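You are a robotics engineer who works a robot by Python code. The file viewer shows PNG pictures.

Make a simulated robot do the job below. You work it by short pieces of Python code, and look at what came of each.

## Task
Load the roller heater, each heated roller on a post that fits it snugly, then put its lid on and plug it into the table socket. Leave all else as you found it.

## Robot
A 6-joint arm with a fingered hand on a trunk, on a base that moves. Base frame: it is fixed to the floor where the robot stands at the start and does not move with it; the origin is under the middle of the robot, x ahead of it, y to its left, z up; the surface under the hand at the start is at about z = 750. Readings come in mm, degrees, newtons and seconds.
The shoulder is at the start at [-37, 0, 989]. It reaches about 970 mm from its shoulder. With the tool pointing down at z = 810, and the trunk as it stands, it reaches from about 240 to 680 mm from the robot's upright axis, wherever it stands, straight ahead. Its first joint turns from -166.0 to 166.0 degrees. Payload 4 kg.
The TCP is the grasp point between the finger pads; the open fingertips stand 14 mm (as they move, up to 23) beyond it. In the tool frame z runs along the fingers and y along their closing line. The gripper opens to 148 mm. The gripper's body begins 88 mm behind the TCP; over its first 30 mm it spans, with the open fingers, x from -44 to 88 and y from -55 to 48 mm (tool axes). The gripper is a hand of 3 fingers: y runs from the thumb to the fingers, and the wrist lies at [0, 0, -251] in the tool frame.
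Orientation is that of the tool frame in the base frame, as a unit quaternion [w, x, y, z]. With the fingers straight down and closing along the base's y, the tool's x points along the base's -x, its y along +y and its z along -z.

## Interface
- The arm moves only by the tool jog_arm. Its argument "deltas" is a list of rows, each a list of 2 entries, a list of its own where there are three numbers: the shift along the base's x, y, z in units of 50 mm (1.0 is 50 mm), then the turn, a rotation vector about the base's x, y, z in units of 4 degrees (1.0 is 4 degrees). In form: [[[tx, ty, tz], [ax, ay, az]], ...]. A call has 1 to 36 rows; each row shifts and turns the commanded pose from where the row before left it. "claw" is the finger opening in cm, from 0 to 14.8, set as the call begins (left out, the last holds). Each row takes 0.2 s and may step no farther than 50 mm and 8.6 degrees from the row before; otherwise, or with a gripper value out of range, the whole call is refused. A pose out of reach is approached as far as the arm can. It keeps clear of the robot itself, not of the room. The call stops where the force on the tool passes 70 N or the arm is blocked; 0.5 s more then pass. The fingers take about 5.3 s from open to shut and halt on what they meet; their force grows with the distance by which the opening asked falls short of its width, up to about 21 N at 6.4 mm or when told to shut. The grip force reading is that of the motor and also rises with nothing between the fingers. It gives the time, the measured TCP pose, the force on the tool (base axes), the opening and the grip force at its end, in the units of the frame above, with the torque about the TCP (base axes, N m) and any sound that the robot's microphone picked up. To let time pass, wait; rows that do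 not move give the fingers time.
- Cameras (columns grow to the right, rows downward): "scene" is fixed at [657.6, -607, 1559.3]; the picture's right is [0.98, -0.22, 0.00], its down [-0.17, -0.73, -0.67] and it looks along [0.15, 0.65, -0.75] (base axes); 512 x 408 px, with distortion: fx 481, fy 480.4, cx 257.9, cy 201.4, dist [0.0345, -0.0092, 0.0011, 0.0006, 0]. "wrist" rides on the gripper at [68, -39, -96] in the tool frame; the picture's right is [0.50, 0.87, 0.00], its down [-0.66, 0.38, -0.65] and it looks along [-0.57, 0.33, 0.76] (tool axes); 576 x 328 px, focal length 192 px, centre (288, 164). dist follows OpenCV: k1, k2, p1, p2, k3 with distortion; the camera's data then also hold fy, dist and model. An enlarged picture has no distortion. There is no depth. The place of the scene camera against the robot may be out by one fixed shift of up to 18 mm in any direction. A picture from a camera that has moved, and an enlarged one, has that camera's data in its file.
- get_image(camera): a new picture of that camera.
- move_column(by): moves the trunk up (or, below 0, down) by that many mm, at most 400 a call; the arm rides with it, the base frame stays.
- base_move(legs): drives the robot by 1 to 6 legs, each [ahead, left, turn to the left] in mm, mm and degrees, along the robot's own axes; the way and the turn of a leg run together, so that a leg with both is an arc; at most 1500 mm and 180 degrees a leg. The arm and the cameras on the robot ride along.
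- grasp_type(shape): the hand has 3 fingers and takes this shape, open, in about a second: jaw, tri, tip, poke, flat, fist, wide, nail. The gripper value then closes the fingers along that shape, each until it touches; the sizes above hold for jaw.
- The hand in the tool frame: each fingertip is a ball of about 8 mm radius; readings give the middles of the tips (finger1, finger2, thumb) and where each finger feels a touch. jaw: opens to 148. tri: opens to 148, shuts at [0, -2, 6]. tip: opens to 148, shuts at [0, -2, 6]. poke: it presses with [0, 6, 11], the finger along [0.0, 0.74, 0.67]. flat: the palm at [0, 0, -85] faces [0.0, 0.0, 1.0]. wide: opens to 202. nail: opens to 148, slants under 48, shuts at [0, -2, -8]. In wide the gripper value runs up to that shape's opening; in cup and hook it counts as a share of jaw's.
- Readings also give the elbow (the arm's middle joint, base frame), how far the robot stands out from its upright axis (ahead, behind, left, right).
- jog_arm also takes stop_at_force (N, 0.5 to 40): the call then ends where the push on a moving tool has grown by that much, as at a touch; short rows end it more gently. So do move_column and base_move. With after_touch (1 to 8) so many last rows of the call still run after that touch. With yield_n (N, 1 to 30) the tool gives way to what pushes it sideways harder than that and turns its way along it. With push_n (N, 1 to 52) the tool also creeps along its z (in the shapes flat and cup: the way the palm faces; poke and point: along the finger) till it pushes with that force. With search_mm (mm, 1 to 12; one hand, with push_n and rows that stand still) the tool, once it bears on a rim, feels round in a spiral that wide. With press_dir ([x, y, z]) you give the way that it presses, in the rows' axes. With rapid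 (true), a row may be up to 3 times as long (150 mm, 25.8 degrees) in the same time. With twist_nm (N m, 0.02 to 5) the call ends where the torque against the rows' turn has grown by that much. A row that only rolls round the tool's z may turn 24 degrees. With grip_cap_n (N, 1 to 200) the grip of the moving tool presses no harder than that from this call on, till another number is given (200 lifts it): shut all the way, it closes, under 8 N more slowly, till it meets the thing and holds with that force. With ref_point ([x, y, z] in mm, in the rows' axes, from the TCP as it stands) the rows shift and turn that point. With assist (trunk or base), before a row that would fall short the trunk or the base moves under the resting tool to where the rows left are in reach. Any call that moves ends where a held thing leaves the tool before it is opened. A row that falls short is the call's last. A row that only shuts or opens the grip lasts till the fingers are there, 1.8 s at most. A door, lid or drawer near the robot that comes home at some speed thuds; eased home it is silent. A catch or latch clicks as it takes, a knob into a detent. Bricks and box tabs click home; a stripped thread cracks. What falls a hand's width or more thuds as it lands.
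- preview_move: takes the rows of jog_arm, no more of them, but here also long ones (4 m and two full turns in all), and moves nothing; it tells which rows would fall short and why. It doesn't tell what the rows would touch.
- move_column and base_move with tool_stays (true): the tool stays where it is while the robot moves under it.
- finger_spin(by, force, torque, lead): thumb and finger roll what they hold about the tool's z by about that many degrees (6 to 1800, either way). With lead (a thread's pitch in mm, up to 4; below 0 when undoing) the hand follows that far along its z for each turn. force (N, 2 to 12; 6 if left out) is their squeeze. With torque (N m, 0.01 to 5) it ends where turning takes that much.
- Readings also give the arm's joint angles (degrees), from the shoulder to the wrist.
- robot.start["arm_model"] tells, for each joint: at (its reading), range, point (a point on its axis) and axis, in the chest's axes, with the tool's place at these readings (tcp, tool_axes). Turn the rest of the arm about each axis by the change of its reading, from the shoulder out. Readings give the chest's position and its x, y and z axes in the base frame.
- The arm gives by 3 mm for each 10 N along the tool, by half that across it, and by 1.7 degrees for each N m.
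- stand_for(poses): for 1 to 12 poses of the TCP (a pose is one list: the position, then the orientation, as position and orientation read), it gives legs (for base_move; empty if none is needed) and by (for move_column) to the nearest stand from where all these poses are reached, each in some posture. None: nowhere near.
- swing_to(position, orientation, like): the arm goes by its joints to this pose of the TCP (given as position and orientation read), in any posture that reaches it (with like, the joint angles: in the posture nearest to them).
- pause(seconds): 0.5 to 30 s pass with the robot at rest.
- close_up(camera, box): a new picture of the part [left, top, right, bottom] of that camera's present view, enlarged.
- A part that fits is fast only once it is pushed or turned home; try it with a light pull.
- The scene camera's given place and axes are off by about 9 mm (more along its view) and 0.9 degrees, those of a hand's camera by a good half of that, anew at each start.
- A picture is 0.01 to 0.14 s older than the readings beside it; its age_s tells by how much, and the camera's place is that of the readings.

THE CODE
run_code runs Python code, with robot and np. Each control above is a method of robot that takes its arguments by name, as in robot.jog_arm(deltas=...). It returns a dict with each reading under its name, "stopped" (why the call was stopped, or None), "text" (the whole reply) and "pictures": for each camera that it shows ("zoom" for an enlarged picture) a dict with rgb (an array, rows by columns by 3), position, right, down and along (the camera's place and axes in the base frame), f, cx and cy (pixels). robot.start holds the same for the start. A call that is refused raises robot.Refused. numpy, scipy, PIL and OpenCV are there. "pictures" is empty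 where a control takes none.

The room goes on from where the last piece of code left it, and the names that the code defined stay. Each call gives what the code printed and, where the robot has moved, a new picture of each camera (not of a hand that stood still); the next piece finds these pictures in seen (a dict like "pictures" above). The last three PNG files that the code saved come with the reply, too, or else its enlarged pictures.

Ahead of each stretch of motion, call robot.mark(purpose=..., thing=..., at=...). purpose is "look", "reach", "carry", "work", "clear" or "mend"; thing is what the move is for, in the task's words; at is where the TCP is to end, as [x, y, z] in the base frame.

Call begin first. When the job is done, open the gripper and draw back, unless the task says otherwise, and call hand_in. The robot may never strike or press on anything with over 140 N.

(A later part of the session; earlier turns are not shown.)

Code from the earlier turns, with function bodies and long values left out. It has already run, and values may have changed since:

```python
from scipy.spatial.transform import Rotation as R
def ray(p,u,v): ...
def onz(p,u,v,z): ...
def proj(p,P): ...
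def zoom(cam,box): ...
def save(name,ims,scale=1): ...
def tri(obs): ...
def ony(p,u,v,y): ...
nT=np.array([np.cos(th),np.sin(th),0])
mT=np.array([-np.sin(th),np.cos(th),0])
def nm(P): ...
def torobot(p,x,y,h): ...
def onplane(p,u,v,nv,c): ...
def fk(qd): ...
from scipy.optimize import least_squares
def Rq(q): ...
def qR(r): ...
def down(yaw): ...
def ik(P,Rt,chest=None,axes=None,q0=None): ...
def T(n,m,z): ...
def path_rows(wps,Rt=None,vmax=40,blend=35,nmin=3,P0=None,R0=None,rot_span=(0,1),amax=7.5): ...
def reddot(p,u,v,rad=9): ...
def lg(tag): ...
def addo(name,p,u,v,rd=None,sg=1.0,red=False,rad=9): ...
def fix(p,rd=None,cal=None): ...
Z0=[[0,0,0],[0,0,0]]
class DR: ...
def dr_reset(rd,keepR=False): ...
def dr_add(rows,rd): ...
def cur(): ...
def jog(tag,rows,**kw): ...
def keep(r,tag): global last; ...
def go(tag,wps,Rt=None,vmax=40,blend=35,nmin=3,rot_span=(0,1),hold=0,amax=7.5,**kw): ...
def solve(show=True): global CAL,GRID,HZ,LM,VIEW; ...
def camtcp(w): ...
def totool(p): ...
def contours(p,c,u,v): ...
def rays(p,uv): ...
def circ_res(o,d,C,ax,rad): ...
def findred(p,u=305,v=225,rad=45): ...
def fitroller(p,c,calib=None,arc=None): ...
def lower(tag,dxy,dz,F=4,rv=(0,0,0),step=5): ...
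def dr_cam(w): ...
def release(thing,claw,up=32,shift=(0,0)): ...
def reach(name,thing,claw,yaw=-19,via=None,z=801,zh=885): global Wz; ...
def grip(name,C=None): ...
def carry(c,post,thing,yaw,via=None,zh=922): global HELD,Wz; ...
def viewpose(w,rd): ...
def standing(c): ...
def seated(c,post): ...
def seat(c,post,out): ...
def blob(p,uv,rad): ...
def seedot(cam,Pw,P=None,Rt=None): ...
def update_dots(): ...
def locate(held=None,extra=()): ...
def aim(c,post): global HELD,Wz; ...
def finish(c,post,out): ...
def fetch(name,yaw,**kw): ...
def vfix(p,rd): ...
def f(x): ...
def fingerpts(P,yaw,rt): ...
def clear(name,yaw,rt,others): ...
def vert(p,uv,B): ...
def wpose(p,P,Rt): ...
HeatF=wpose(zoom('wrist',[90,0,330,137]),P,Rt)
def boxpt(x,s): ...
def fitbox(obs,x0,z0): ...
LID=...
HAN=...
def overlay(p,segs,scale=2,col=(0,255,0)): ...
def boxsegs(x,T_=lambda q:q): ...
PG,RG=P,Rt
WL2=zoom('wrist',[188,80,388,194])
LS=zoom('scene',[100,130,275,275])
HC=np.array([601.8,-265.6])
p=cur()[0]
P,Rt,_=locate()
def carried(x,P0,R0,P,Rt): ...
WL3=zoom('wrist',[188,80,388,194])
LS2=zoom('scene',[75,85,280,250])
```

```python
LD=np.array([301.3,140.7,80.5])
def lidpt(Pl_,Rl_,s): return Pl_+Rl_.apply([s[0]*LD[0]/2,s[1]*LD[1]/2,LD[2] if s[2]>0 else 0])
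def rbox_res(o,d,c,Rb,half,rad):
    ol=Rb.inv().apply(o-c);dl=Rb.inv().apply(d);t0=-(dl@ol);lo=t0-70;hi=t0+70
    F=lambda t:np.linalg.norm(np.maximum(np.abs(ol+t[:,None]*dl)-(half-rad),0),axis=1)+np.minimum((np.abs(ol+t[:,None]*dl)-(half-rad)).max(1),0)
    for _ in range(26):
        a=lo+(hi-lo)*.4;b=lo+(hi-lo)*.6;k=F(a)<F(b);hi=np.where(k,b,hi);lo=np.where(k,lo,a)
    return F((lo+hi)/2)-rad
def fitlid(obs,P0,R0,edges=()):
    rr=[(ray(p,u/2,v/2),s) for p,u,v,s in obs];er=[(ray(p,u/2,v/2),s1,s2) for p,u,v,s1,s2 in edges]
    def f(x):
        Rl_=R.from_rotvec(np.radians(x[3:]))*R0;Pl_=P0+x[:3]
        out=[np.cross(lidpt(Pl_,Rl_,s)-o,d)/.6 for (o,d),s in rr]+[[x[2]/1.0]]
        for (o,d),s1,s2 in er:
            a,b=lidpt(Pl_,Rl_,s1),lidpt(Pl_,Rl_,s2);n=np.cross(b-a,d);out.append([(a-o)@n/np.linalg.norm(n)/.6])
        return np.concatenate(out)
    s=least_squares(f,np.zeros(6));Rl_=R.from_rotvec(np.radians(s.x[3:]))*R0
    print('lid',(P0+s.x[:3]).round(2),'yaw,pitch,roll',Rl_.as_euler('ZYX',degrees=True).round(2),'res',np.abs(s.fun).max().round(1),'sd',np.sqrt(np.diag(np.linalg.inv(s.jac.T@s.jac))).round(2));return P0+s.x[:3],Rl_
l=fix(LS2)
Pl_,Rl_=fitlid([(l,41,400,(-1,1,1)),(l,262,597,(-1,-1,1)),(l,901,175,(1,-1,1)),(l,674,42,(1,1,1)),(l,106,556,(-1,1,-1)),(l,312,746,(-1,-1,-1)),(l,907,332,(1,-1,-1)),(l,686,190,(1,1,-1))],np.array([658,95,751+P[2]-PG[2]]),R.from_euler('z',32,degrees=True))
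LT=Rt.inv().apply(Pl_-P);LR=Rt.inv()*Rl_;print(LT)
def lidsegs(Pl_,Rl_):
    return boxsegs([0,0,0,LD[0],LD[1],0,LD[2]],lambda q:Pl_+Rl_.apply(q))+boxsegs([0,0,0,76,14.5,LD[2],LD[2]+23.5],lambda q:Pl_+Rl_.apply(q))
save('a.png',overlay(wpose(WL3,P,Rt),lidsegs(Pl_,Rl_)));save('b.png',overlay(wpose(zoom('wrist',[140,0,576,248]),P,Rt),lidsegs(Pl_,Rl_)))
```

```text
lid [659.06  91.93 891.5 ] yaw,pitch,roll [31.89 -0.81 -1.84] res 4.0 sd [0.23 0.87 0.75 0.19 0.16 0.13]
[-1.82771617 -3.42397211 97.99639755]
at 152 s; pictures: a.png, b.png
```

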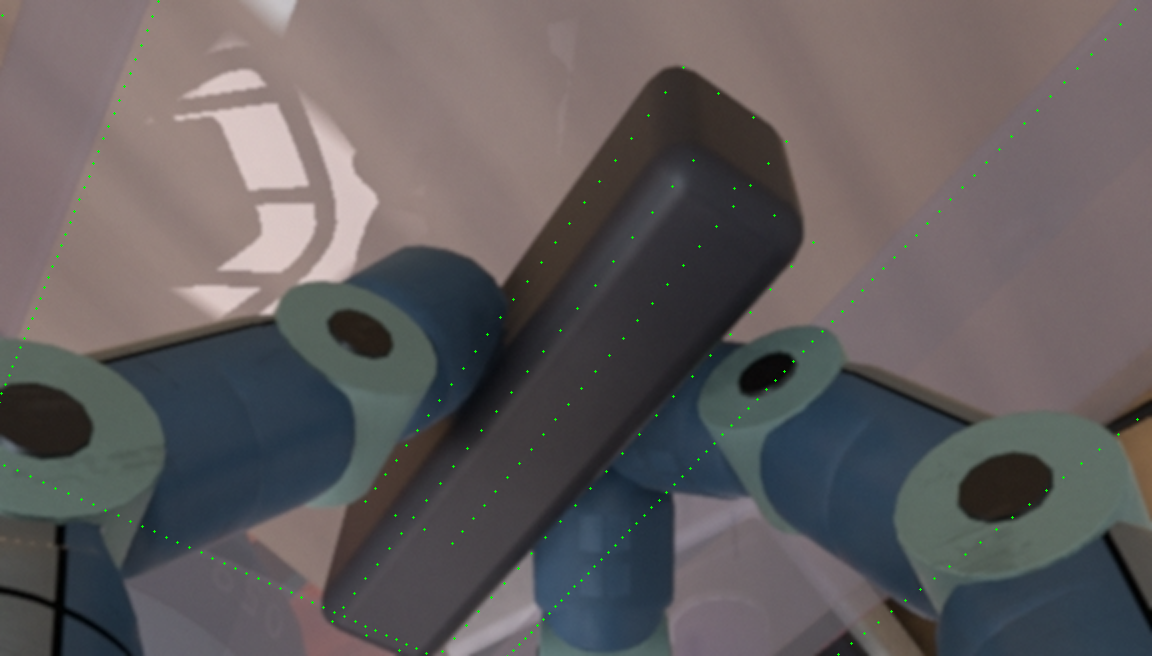

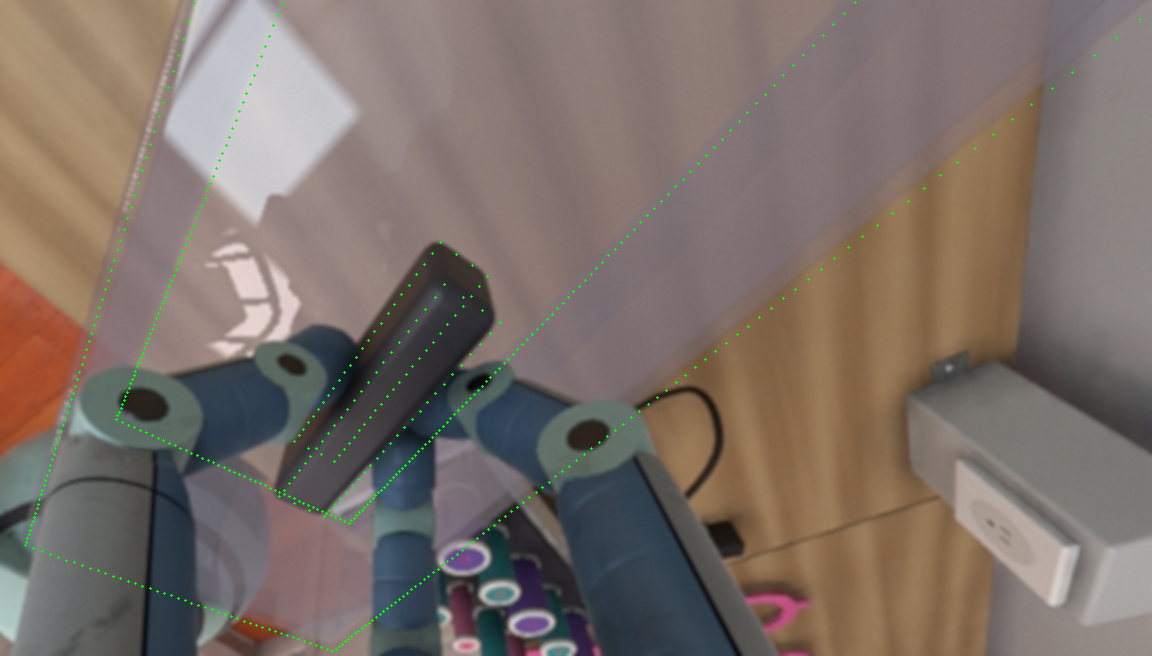

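```python
RH=R.from_euler('z',101.0,degrees=True)
Rt2=RH*LR.inv();P2=np.r_[HC,882]-Rt2.apply(LT);print(P2,Rt2.as_euler('ZYX',degrees=True))
r=go('lid over',[P2+[3,25,8],P2],Rt2,vmax=30,blend=25,hold=2)
P,Rt,_=locate();print(P)
Pl_,Rl_=P+Rt.apply(LT),Rt*LR
DECK=[HC[0],HC[1],101,293.5,134.5,797,806]
WL4=wpose(zoom('wrist',[188,80,388,194]),P,Rt);save('a.png',overlay(WL4,lidsegs(Pl_,Rl_)))
LS3=fix(zoom('scene',[65,235,280,408]));save('b.png',overlay(LS3,lidsegs(Pl_,Rl_)))
```

```text
[ 607.53709485 -260.91734038  979.79323343] [ 105.16410102    0.69777173 -178.04666344]
dr dev [-1.   0.2  2. ]
lid over | t: 155.1 | position: [606.4, -260.7, 981.9] | orientation: [-0.007, 0.608, 0.794, -0.016] | ft_force: [-0.3, -0.5, -3.3] | mean force: [0.07, 0.12, -3.68] | ft_torque: [0.02, -0.02, 0.03] | finger_gap: 19.5 | gripper_force: 21.3 | fingertips: [[0.8, 6.5, 4.2], [-10.7, 5.2, 2.1], [-0.1, -21.4, 6.0]] | touch: [[0.7, 2.2, 4.9], [-8.6, 0.7, 5.2], [0.8, -16.8, 5.8]] | joint angles: [32.3, -10.5, 0.0, 119.0, 5.2, 63.0, -39.0]
locate [] - dx [0. 0. 0. 0. 0. 0.] max res None
[ 606.5625965  -260.54311297  981.46608372]
at 155 s; pictures: scene, wrist, a.png, b.png
```

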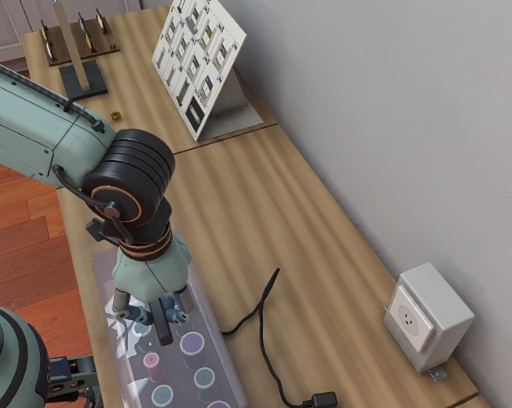

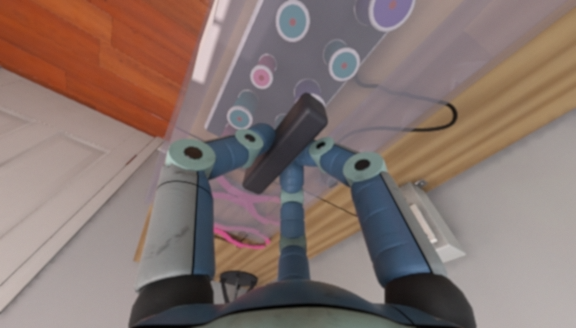

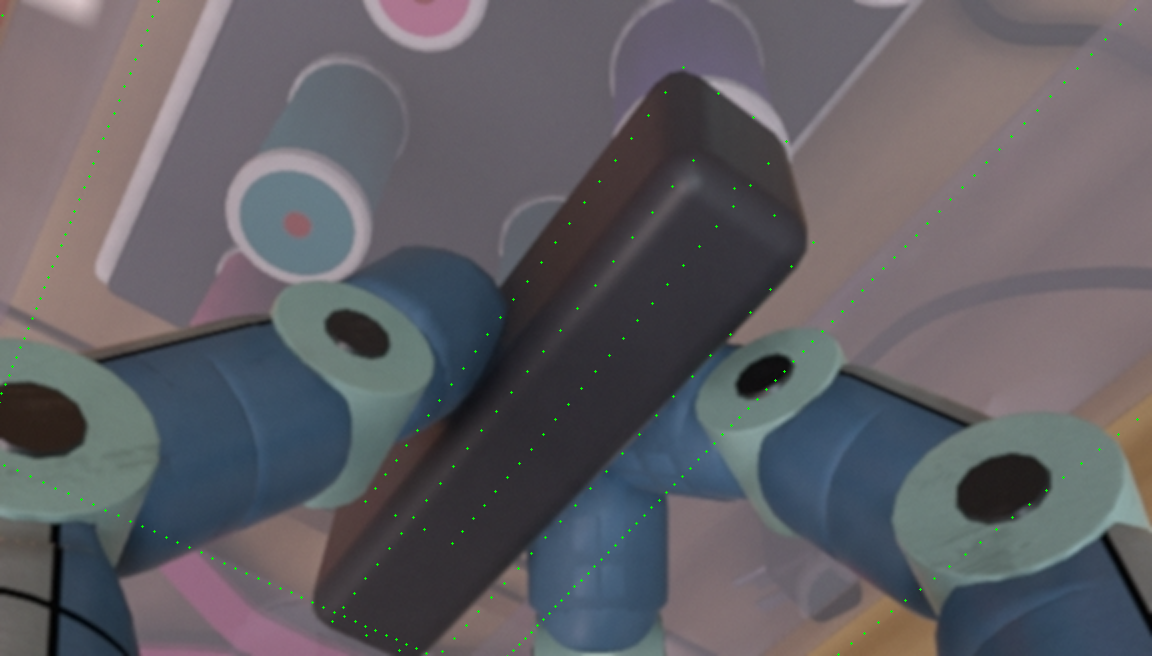

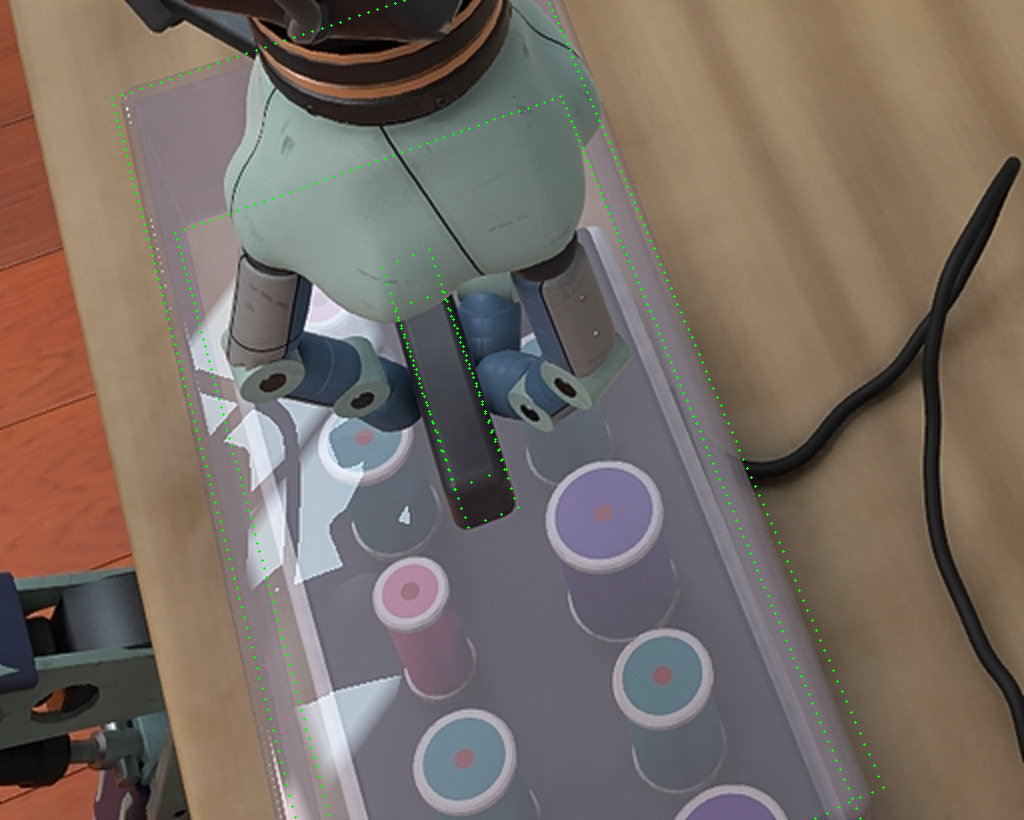

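```python
p,Rc=cur()
r=go('lid near',[p+[1.5,0,-69]],R.from_euler('z',1.2,degrees=True)*Rc,vmax=16,hold=2)
P,Rt,_=locate();print(P)
Pl_,Rl_=P+Rt.apply(LT),R.from_euler('z',-1.2,degrees=True)*Rt*LR
LA=fix(zoom('scene',[88,268,176,338]));LB=fix(zoom('scene',[105,335,196,408]));LC=fix(zoom('scene',[170,312,290,408]))
save('a.png',LA,2);save('b.png',LB,2);save('c.png',LC,2)
```

```text
dr dev [-2.1 -1.8 -0.9]
lid near | t: 157.0 | position: [606.7, -262.9, 910.6] | orientation: [-0.007, 0.6, 0.8, -0.015] | ft_force: [-0.6, 0.1, -2.6] | mean force: [-0.03, 0.43, -2.94] | ft_torque: [0.02, -0.02, 0.01] | finger_gap: 19.5 | gripper_force: 21.3 | fingertips: [[0.8, 6.5, 4.2], [-10.7, 5.2, 2.1], [-0.1, -21.4, 6.0]] | touch: [[0.9, 1.8, 4.3], [-9.0, 0.3, 5.1], [0.4, -16.6, 5.7]] | joint angles: [31.3, -5.0, 0.0, 125.6, 5.8, 51.0, -40.3]
locate [] - dx [0. 0. 0. 0. 0. 0.] max res None
[ 606.82381784 -262.29553037  910.68120888]
at 157 s; pictures: scene, wrist, a.png, b.png, c.png
```

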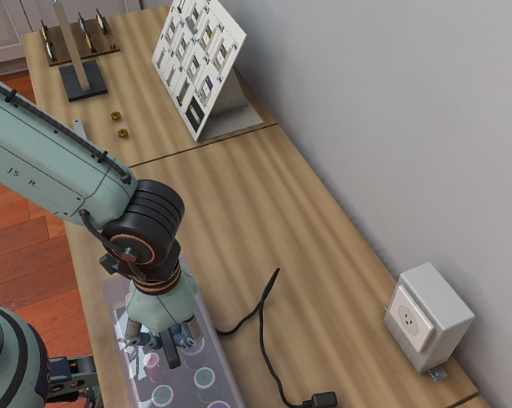

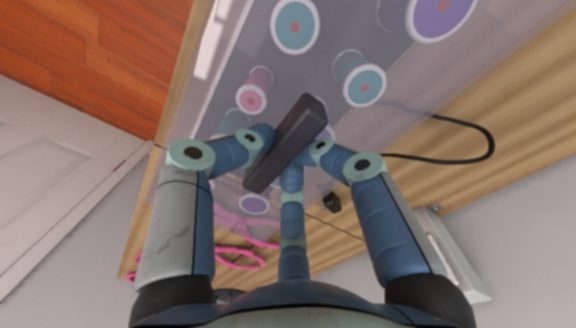

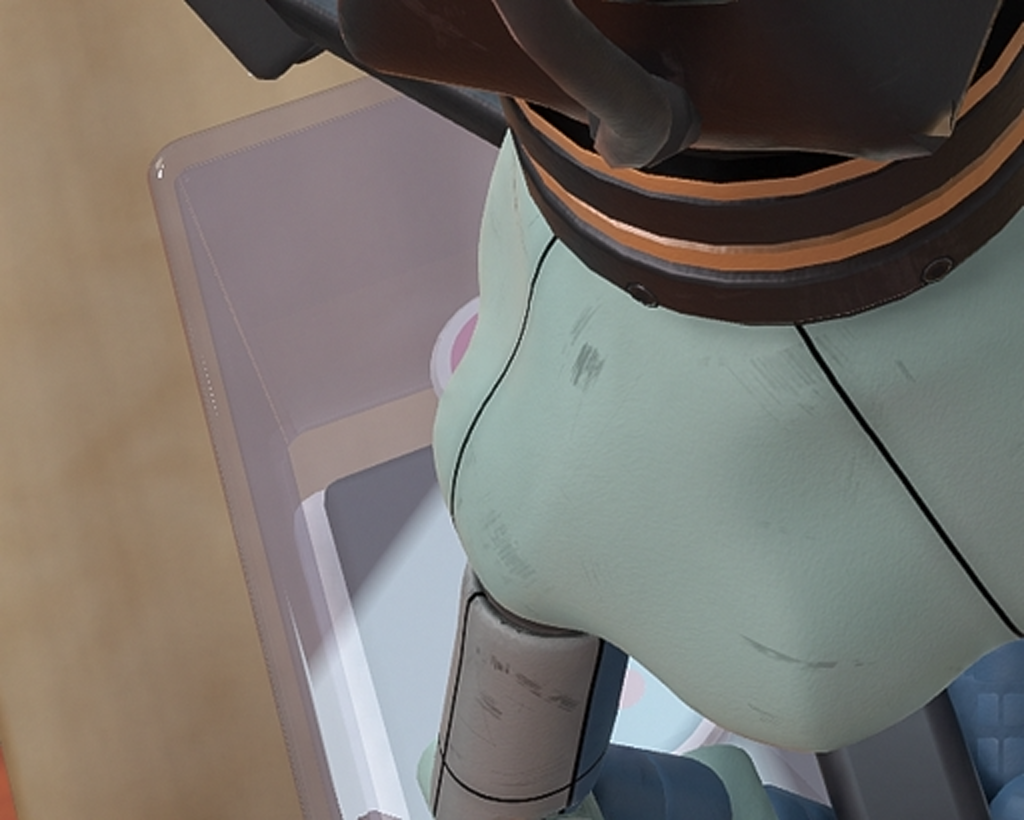

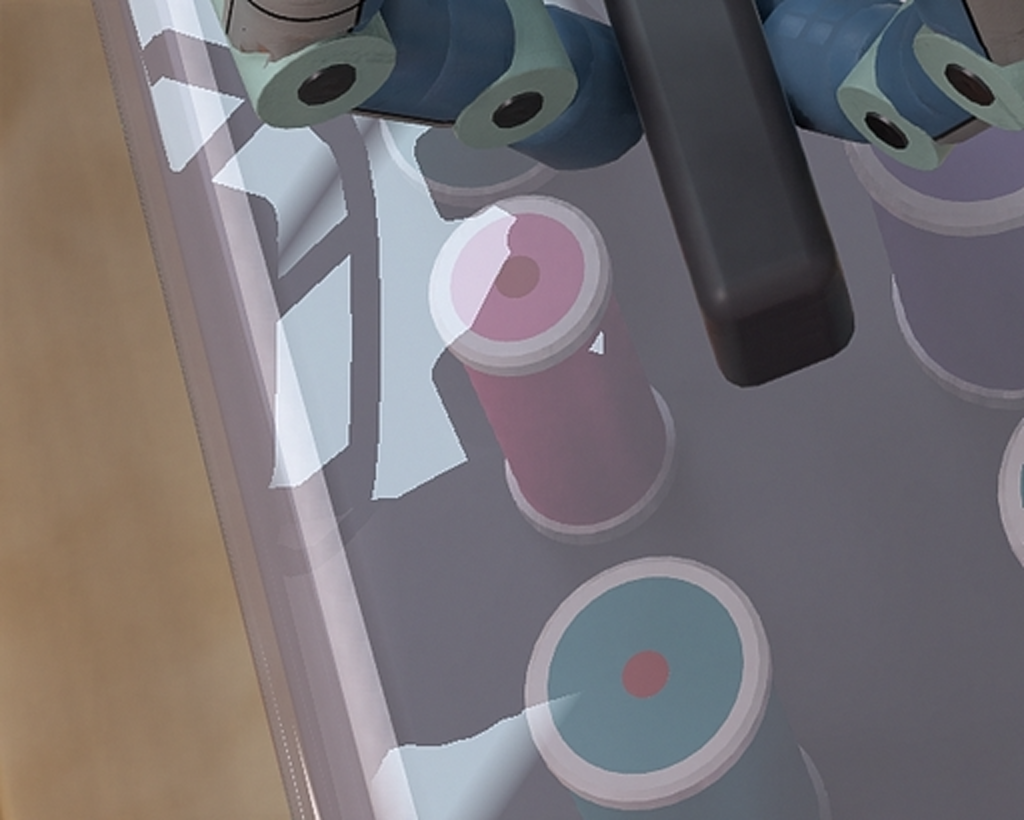

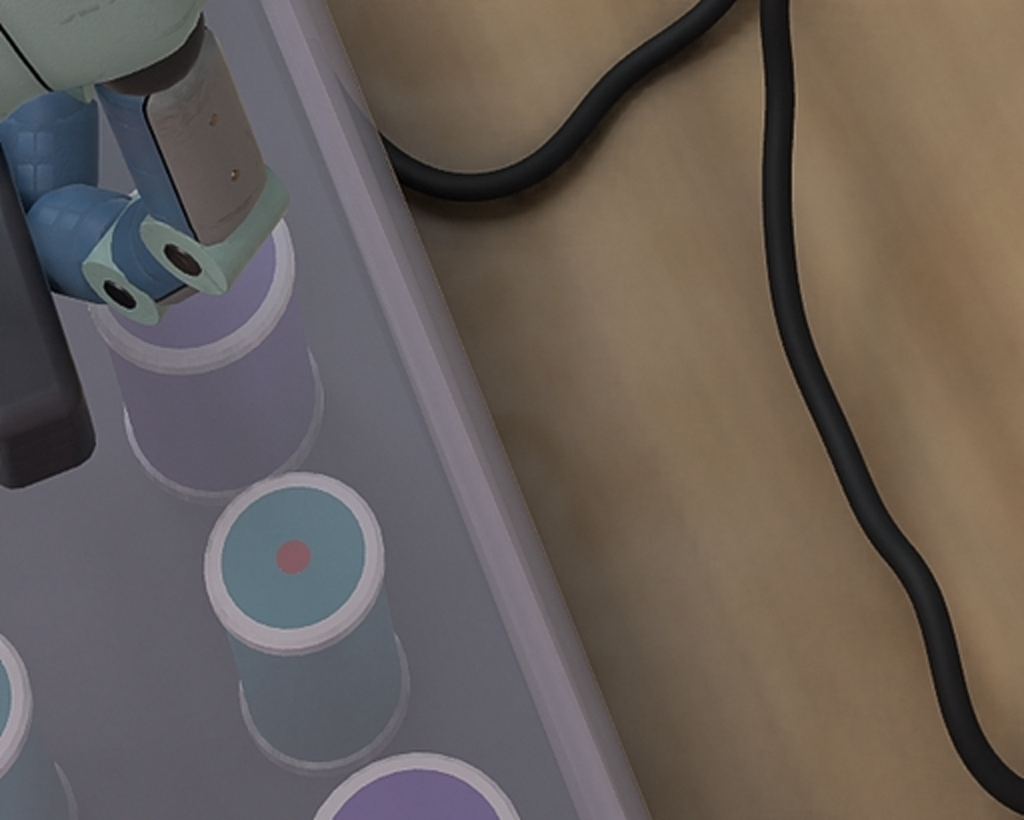

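```python
zb=P[2]-98
for nme,p,pts,z in [('front top',LA,[(152,200),(301,819)],zb+78.5),('front top',LB,[(92,0),(288,819)],zb+78.5),('back top',LC,[(328,0),(654,819)],zb+78.5),('far top',LA,[(180,139),(360,77)],zb+78.5),('far bottom',LA,[(297,436),(430,390),(286,440)],zb),
 ('deck',LA,[(323,490),(430,445),(403,805)],806),('deck',LB,[(345,545),(415,815)],806),('deck back',LC,[(262,0),(583,819)],806)]:
    print(nme,[nm(onz(p,u/2,v/2,z)).tolist() for u,v in pts])
print(nm(Pl_),Rl_.as_euler('ZYX',degrees=True))
WA=wpose(zoom('wrist',[110,0,350,150]),P,Rt);WB=wpose(zoom('wrist',[300,0,576,165]),P,Rt);WC=wpose(zoom('wrist',[105,150,360,295]),P,Rt)
def ov2(p):
    im=overlay(p,lidsegs(Pl_,Rl_));q_=dict(p);q_['rgb']=im
    for k in('f','cx','cy'):q_[k]=2*p[k]
    return overlay(q_,boxsegs(DECK)[1::2],1,(255,0,0))
save('a.png',ov2(WA));save('b.png',ov2(WB));save('c.png',ov2(WC))
```

```text
front top [[468.2, -230.4, 891.2], [466.6, -331.9, 891.2]]
front top [[467.1, -326.1, 891.2], [465.2, -442.4, 891.2]]
back top [[611.6, -348.8, 891.2], [609.2, -507.5, 891.2]]
far top [[473.9, -221.9, 891.2], [499.6, -222.2, 891.2]]
far bottom [[471.6, -223.5, 812.7], [492.0, -224.0, 812.7], [469.9, -223.5, 812.7]]
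deck [[472.6, -229.9, 806.0], [489.3, -229.0, 806.0], [471.7, -285.9, 806.0]]
deck [[472.5, -372.6, 806.0], [472.0, -413.0, 806.0]]
deck back [[608.4, -295.3, 806.0], [606.5, -474.4, 806.0]]
[ 539.2 -376.3  812.9] [ 1.00827784e+02 -3.35327738e-01 -4.96916184e-02]
at 157 s; pictures: a.png, b.png, c.png
```

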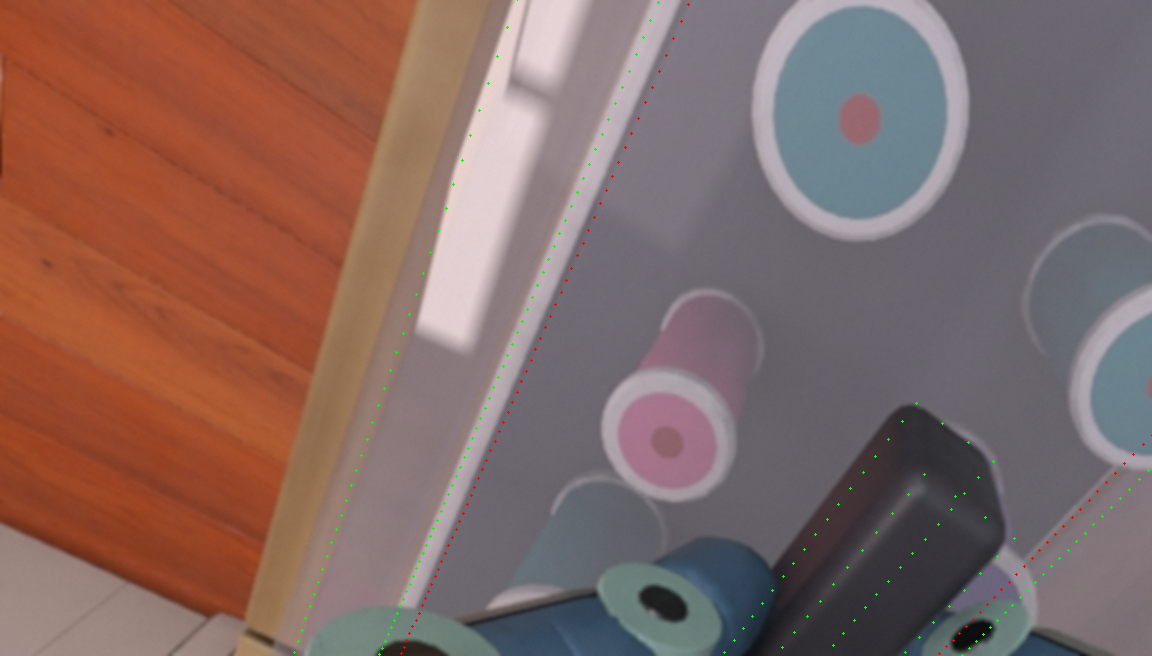

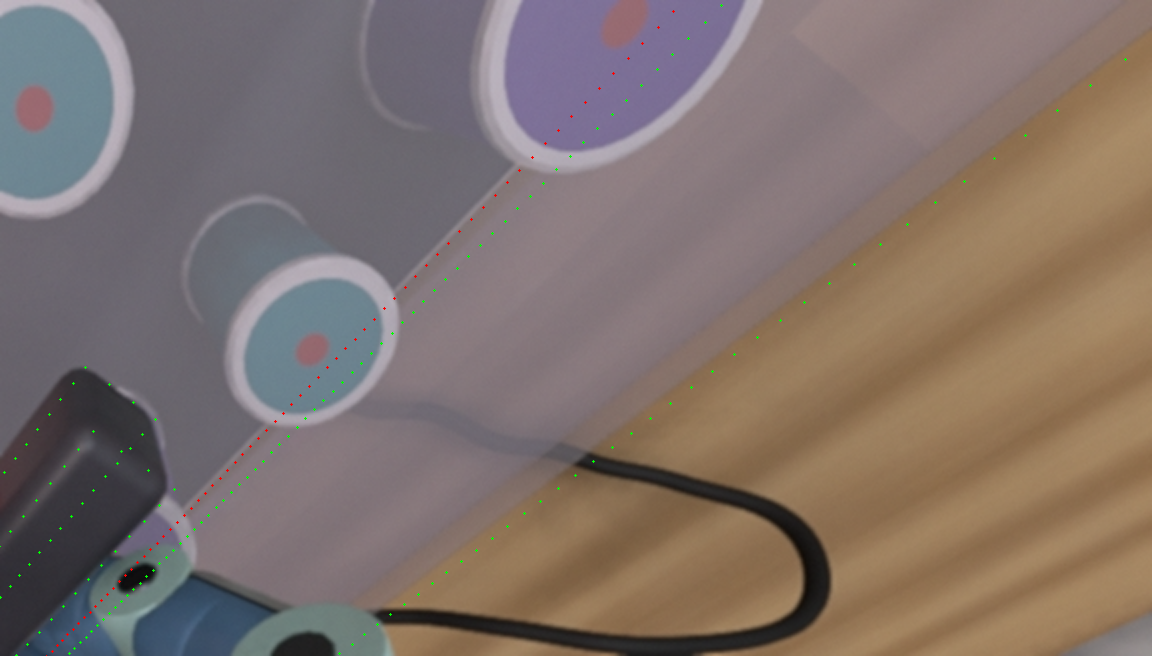

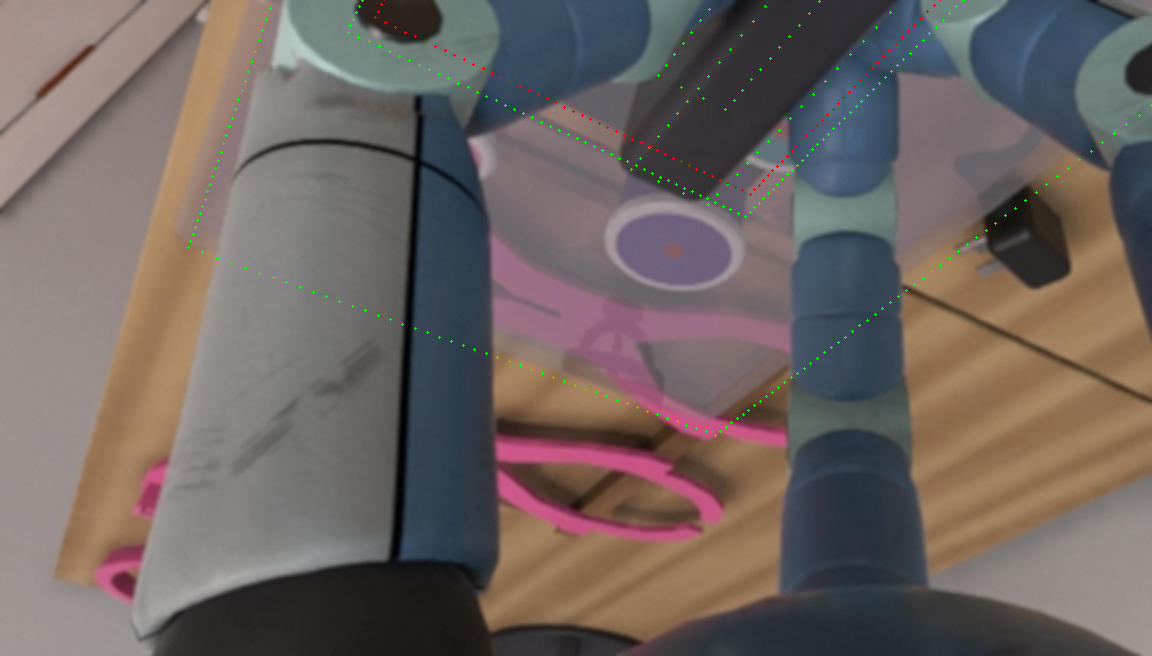

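```python
d=1.2*nT-1.7*mT
rows=[[[d[0]/100,d[1]/100,-1/50],[0,0,.55/8]]]*2+[[[0,0,-3/50],[0,0,0]]]*7
r=jog('lid down',rows,stop_at_force=7);print(r['stopped'])
P,Rt,_=locate();print(P, 'lid bottom',P[2]-98)
# height of the ledge, from the earlier close view of the heater's corner
print('deck foot',nm(onplane(HeatF,584/2,400/2,mT,-228.8)),nm(onplane(HeatF,300/2,155/2,mT,-228.8)),'deck top',nm(onplane(HeatF,300/2,235/2,mT,-229.5)))
LA=fix(zoom('scene',[88,268,176,338]));LC=fix(zoom('scene',[95,255,285,408]))
save('a.png',LA,2);save('b.png',LC,2)
```

```text
lid down | t: 159.3 | position: [609.1, -262.6, 894.8] | orientation: [-0.007, 0.597, 0.802, -0.014] | ft_force: [-1.3, 2.7, -0.8] | ft_torque: [0.03, -0.05, -0.01] | finger_gap: 19.5 | gripper_force: 21.2 | fingertips: [[2.0, 5.5, 4.7], [-10.7, 5.2, 2.1], [-0.1, -21.4, 6.0]] | touch: [[0.9, 1.3, 4.9], [-9.3, 1.4, 4.9], [0.3, -17.0, 6.6]] | joint angles: [30.9, -3.1, 0.0, 126.4, 6.1, 48.1, -40.8] | stopped in row 9: the force on the tool changed by as much as was asked; the commanded pose now lies on the row's line, as far along as the tool got
stopped in row 9: the force on the tool changed by as much as was asked; the commanded pose now lies on the row's line, as far along as the tool got
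locate [] - dx [0. 0. 0. 0. 0. 0.] max res None
[ 609.15316813 -262.52234748  895.47164067] lid bottom 797.471640671631
deck foot [ 606.1 -228.8  793.4] [ 573.4 -228.8  793.2] deck top [ 579.7 -229.5  804.5]
at 159 s; pictures: scene, wrist, a.png, b.png
```

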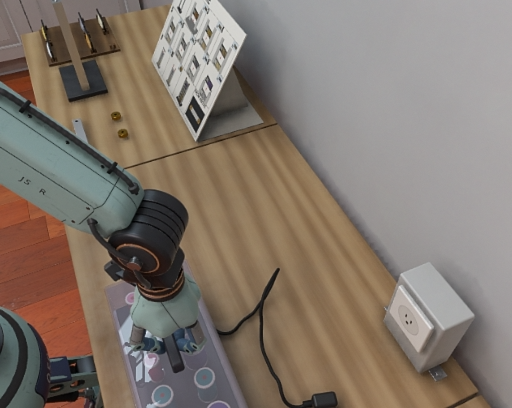

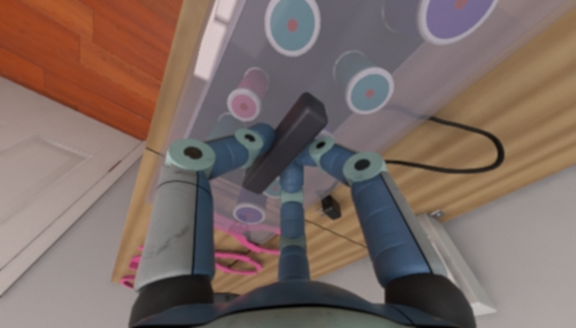

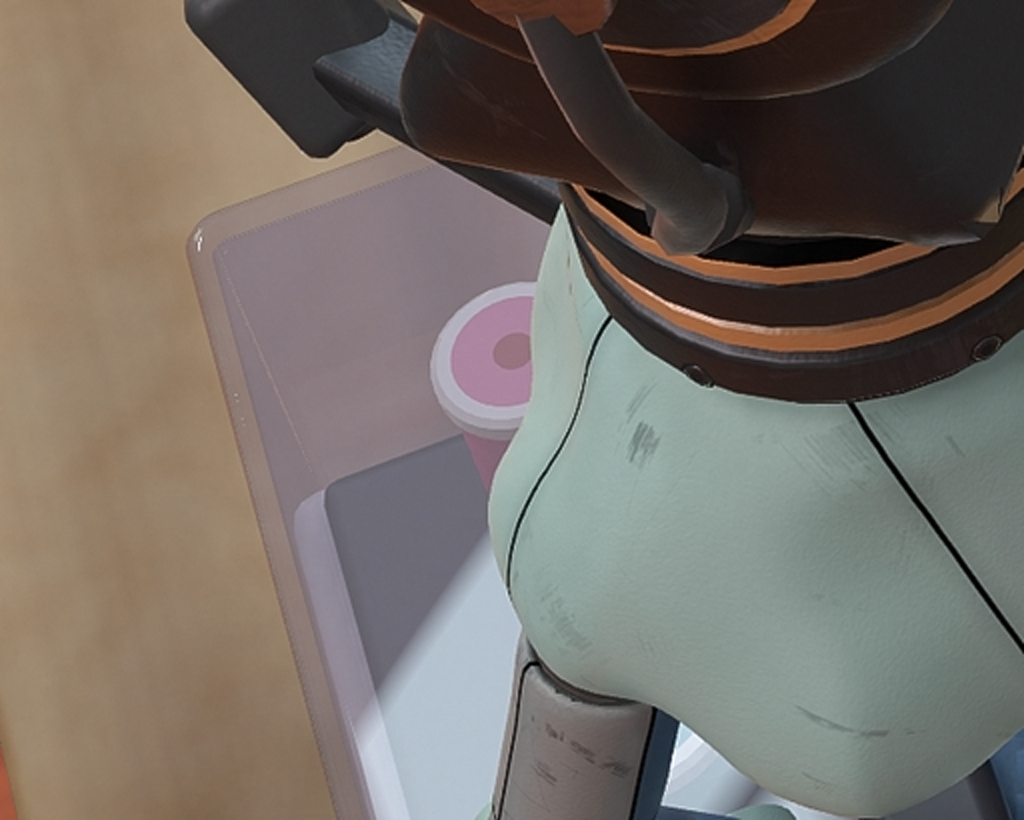

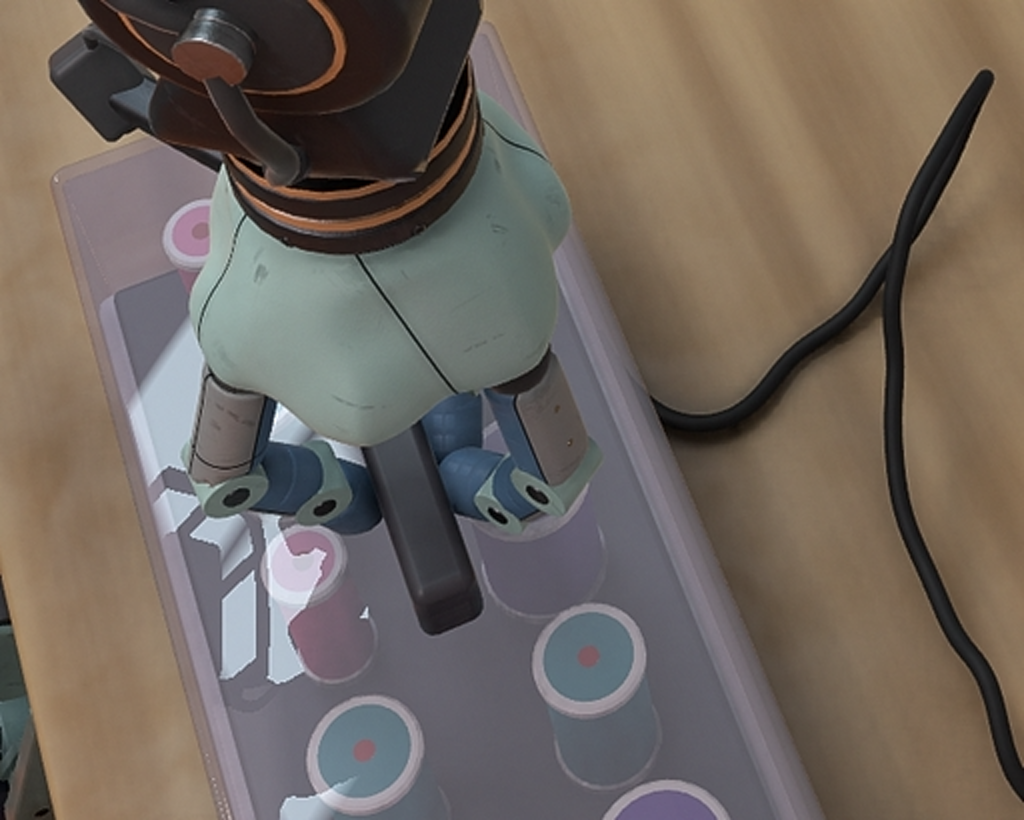

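```python
p=cur()[0];robot.mark(purpose='work',thing='lid',at=[float(p[0]),float(p[1]),float(p[2]-3)])
r=jog('lid press',[[[0,0,-1.5/50],[0,0,0]]]*5,stop_at_force=14);print(r['stopped'])
P,Rt,_=locate();print(P, 'lid bottom',P[2]-98)
LA=fix(zoom('scene',[88,268,176,338]))
save('a.png',LA,2)
```

```text
lid press | t: 161.1 | position: [610.3, -261.1, 894.9] | orientation: [-0.006, 0.597, 0.802, -0.014] | ft_force: [-0.5, 1.2, -0.1] | ft_torque: [0.04, -0.05, 0.01] | finger_gap: 19.6 | gripper_force: 20.6 | fingertips: [[1.1, 5.9, 4.7], [-10.7, 5.2, 2.1], [-0.1, -21.4, 6.0]] | touch: [[1.0, 0.8, 5.2], [-10.8, 0.8, 6.6], [0.3, -17.5, 6.3]] | joint angles: [30.8, -3.1, 0.0, 126.7, 6.0, 47.9, -40.7] | stopped in row 5: the force on the tool changed by as much as was asked; the commanded pose now lies on the row's line, as far along as the tool got
stopped in row 5: the force on the tool changed by as much as was asked; the commanded pose now lies on the row's line, as far along as the tool got
locate [] - dx [0. 0. 0. 0. 0. 0.] max res None
[ 609.68007775 -261.49543111  894.16484805] lid bottom 796.1648480547444
at 161 s; pictures: scene, wrist, a.png
```

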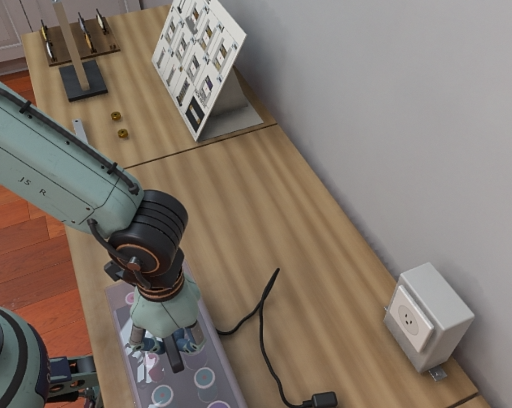

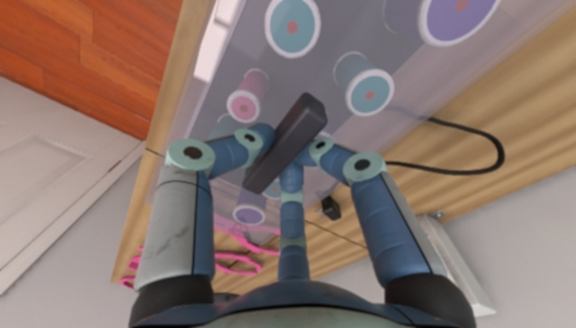

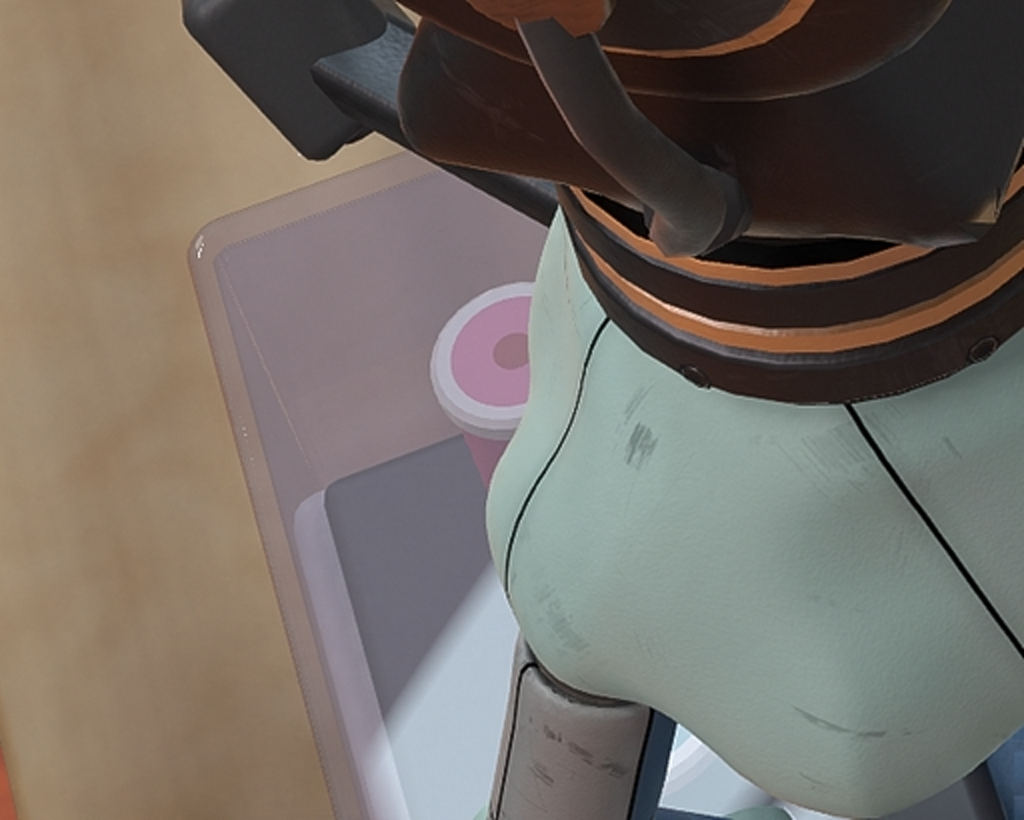

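```python
p=cur()[0];robot.mark(purpose='clear',thing='lid',at=[float(p[0]),float(p[1]),float(p[2]+40)])
r=jog('release lid',[Z0]*4+[[[0,0,k/50],[0,0,0]] for k in(5,13,14,8)],claw=5.0)
P,Rt,_=locate();print(P)
PlugF=wpose(zoom('wrist',[275,165,371,221]),P,Rt);PS=fix(zoom('scene',[280,350,352,408]));SS=fix(zoom('scene',[372,283,457,351]))
save('a.png',PlugF,2);save('b.png',PS,2);save('c.png',SS,2)
```

```text
dr dev [ 0.1 -1.3 -1. ]
release lid | t: 164.1 | position: [610.4, -262.4, 933.9] | orientation: [-0.007, 0.597, 0.802, -0.015] | ft_force: [-0.4, -0.1, 0.3] | ft_torque: [-0.01, 0.02, -0.02] | finger_gap: 50.8 | gripper_force: 0.0 | fingertips: [[28.9, 16.9, 6.0], [-29.1, 16.7, 5.9], [0.0, -32.3, 5.4]] | joint angles: [31.5, -6.5, 0.0, 123.2, 5.5, 54.8, -40.5]
locate [] - dx [0. 0. 0. 0. 0. 0.] max res None
[ 609.97557681 -261.85248884  933.70887621]
at 164 s; pictures: scene, wrist, a.png, b.png, c.png
```

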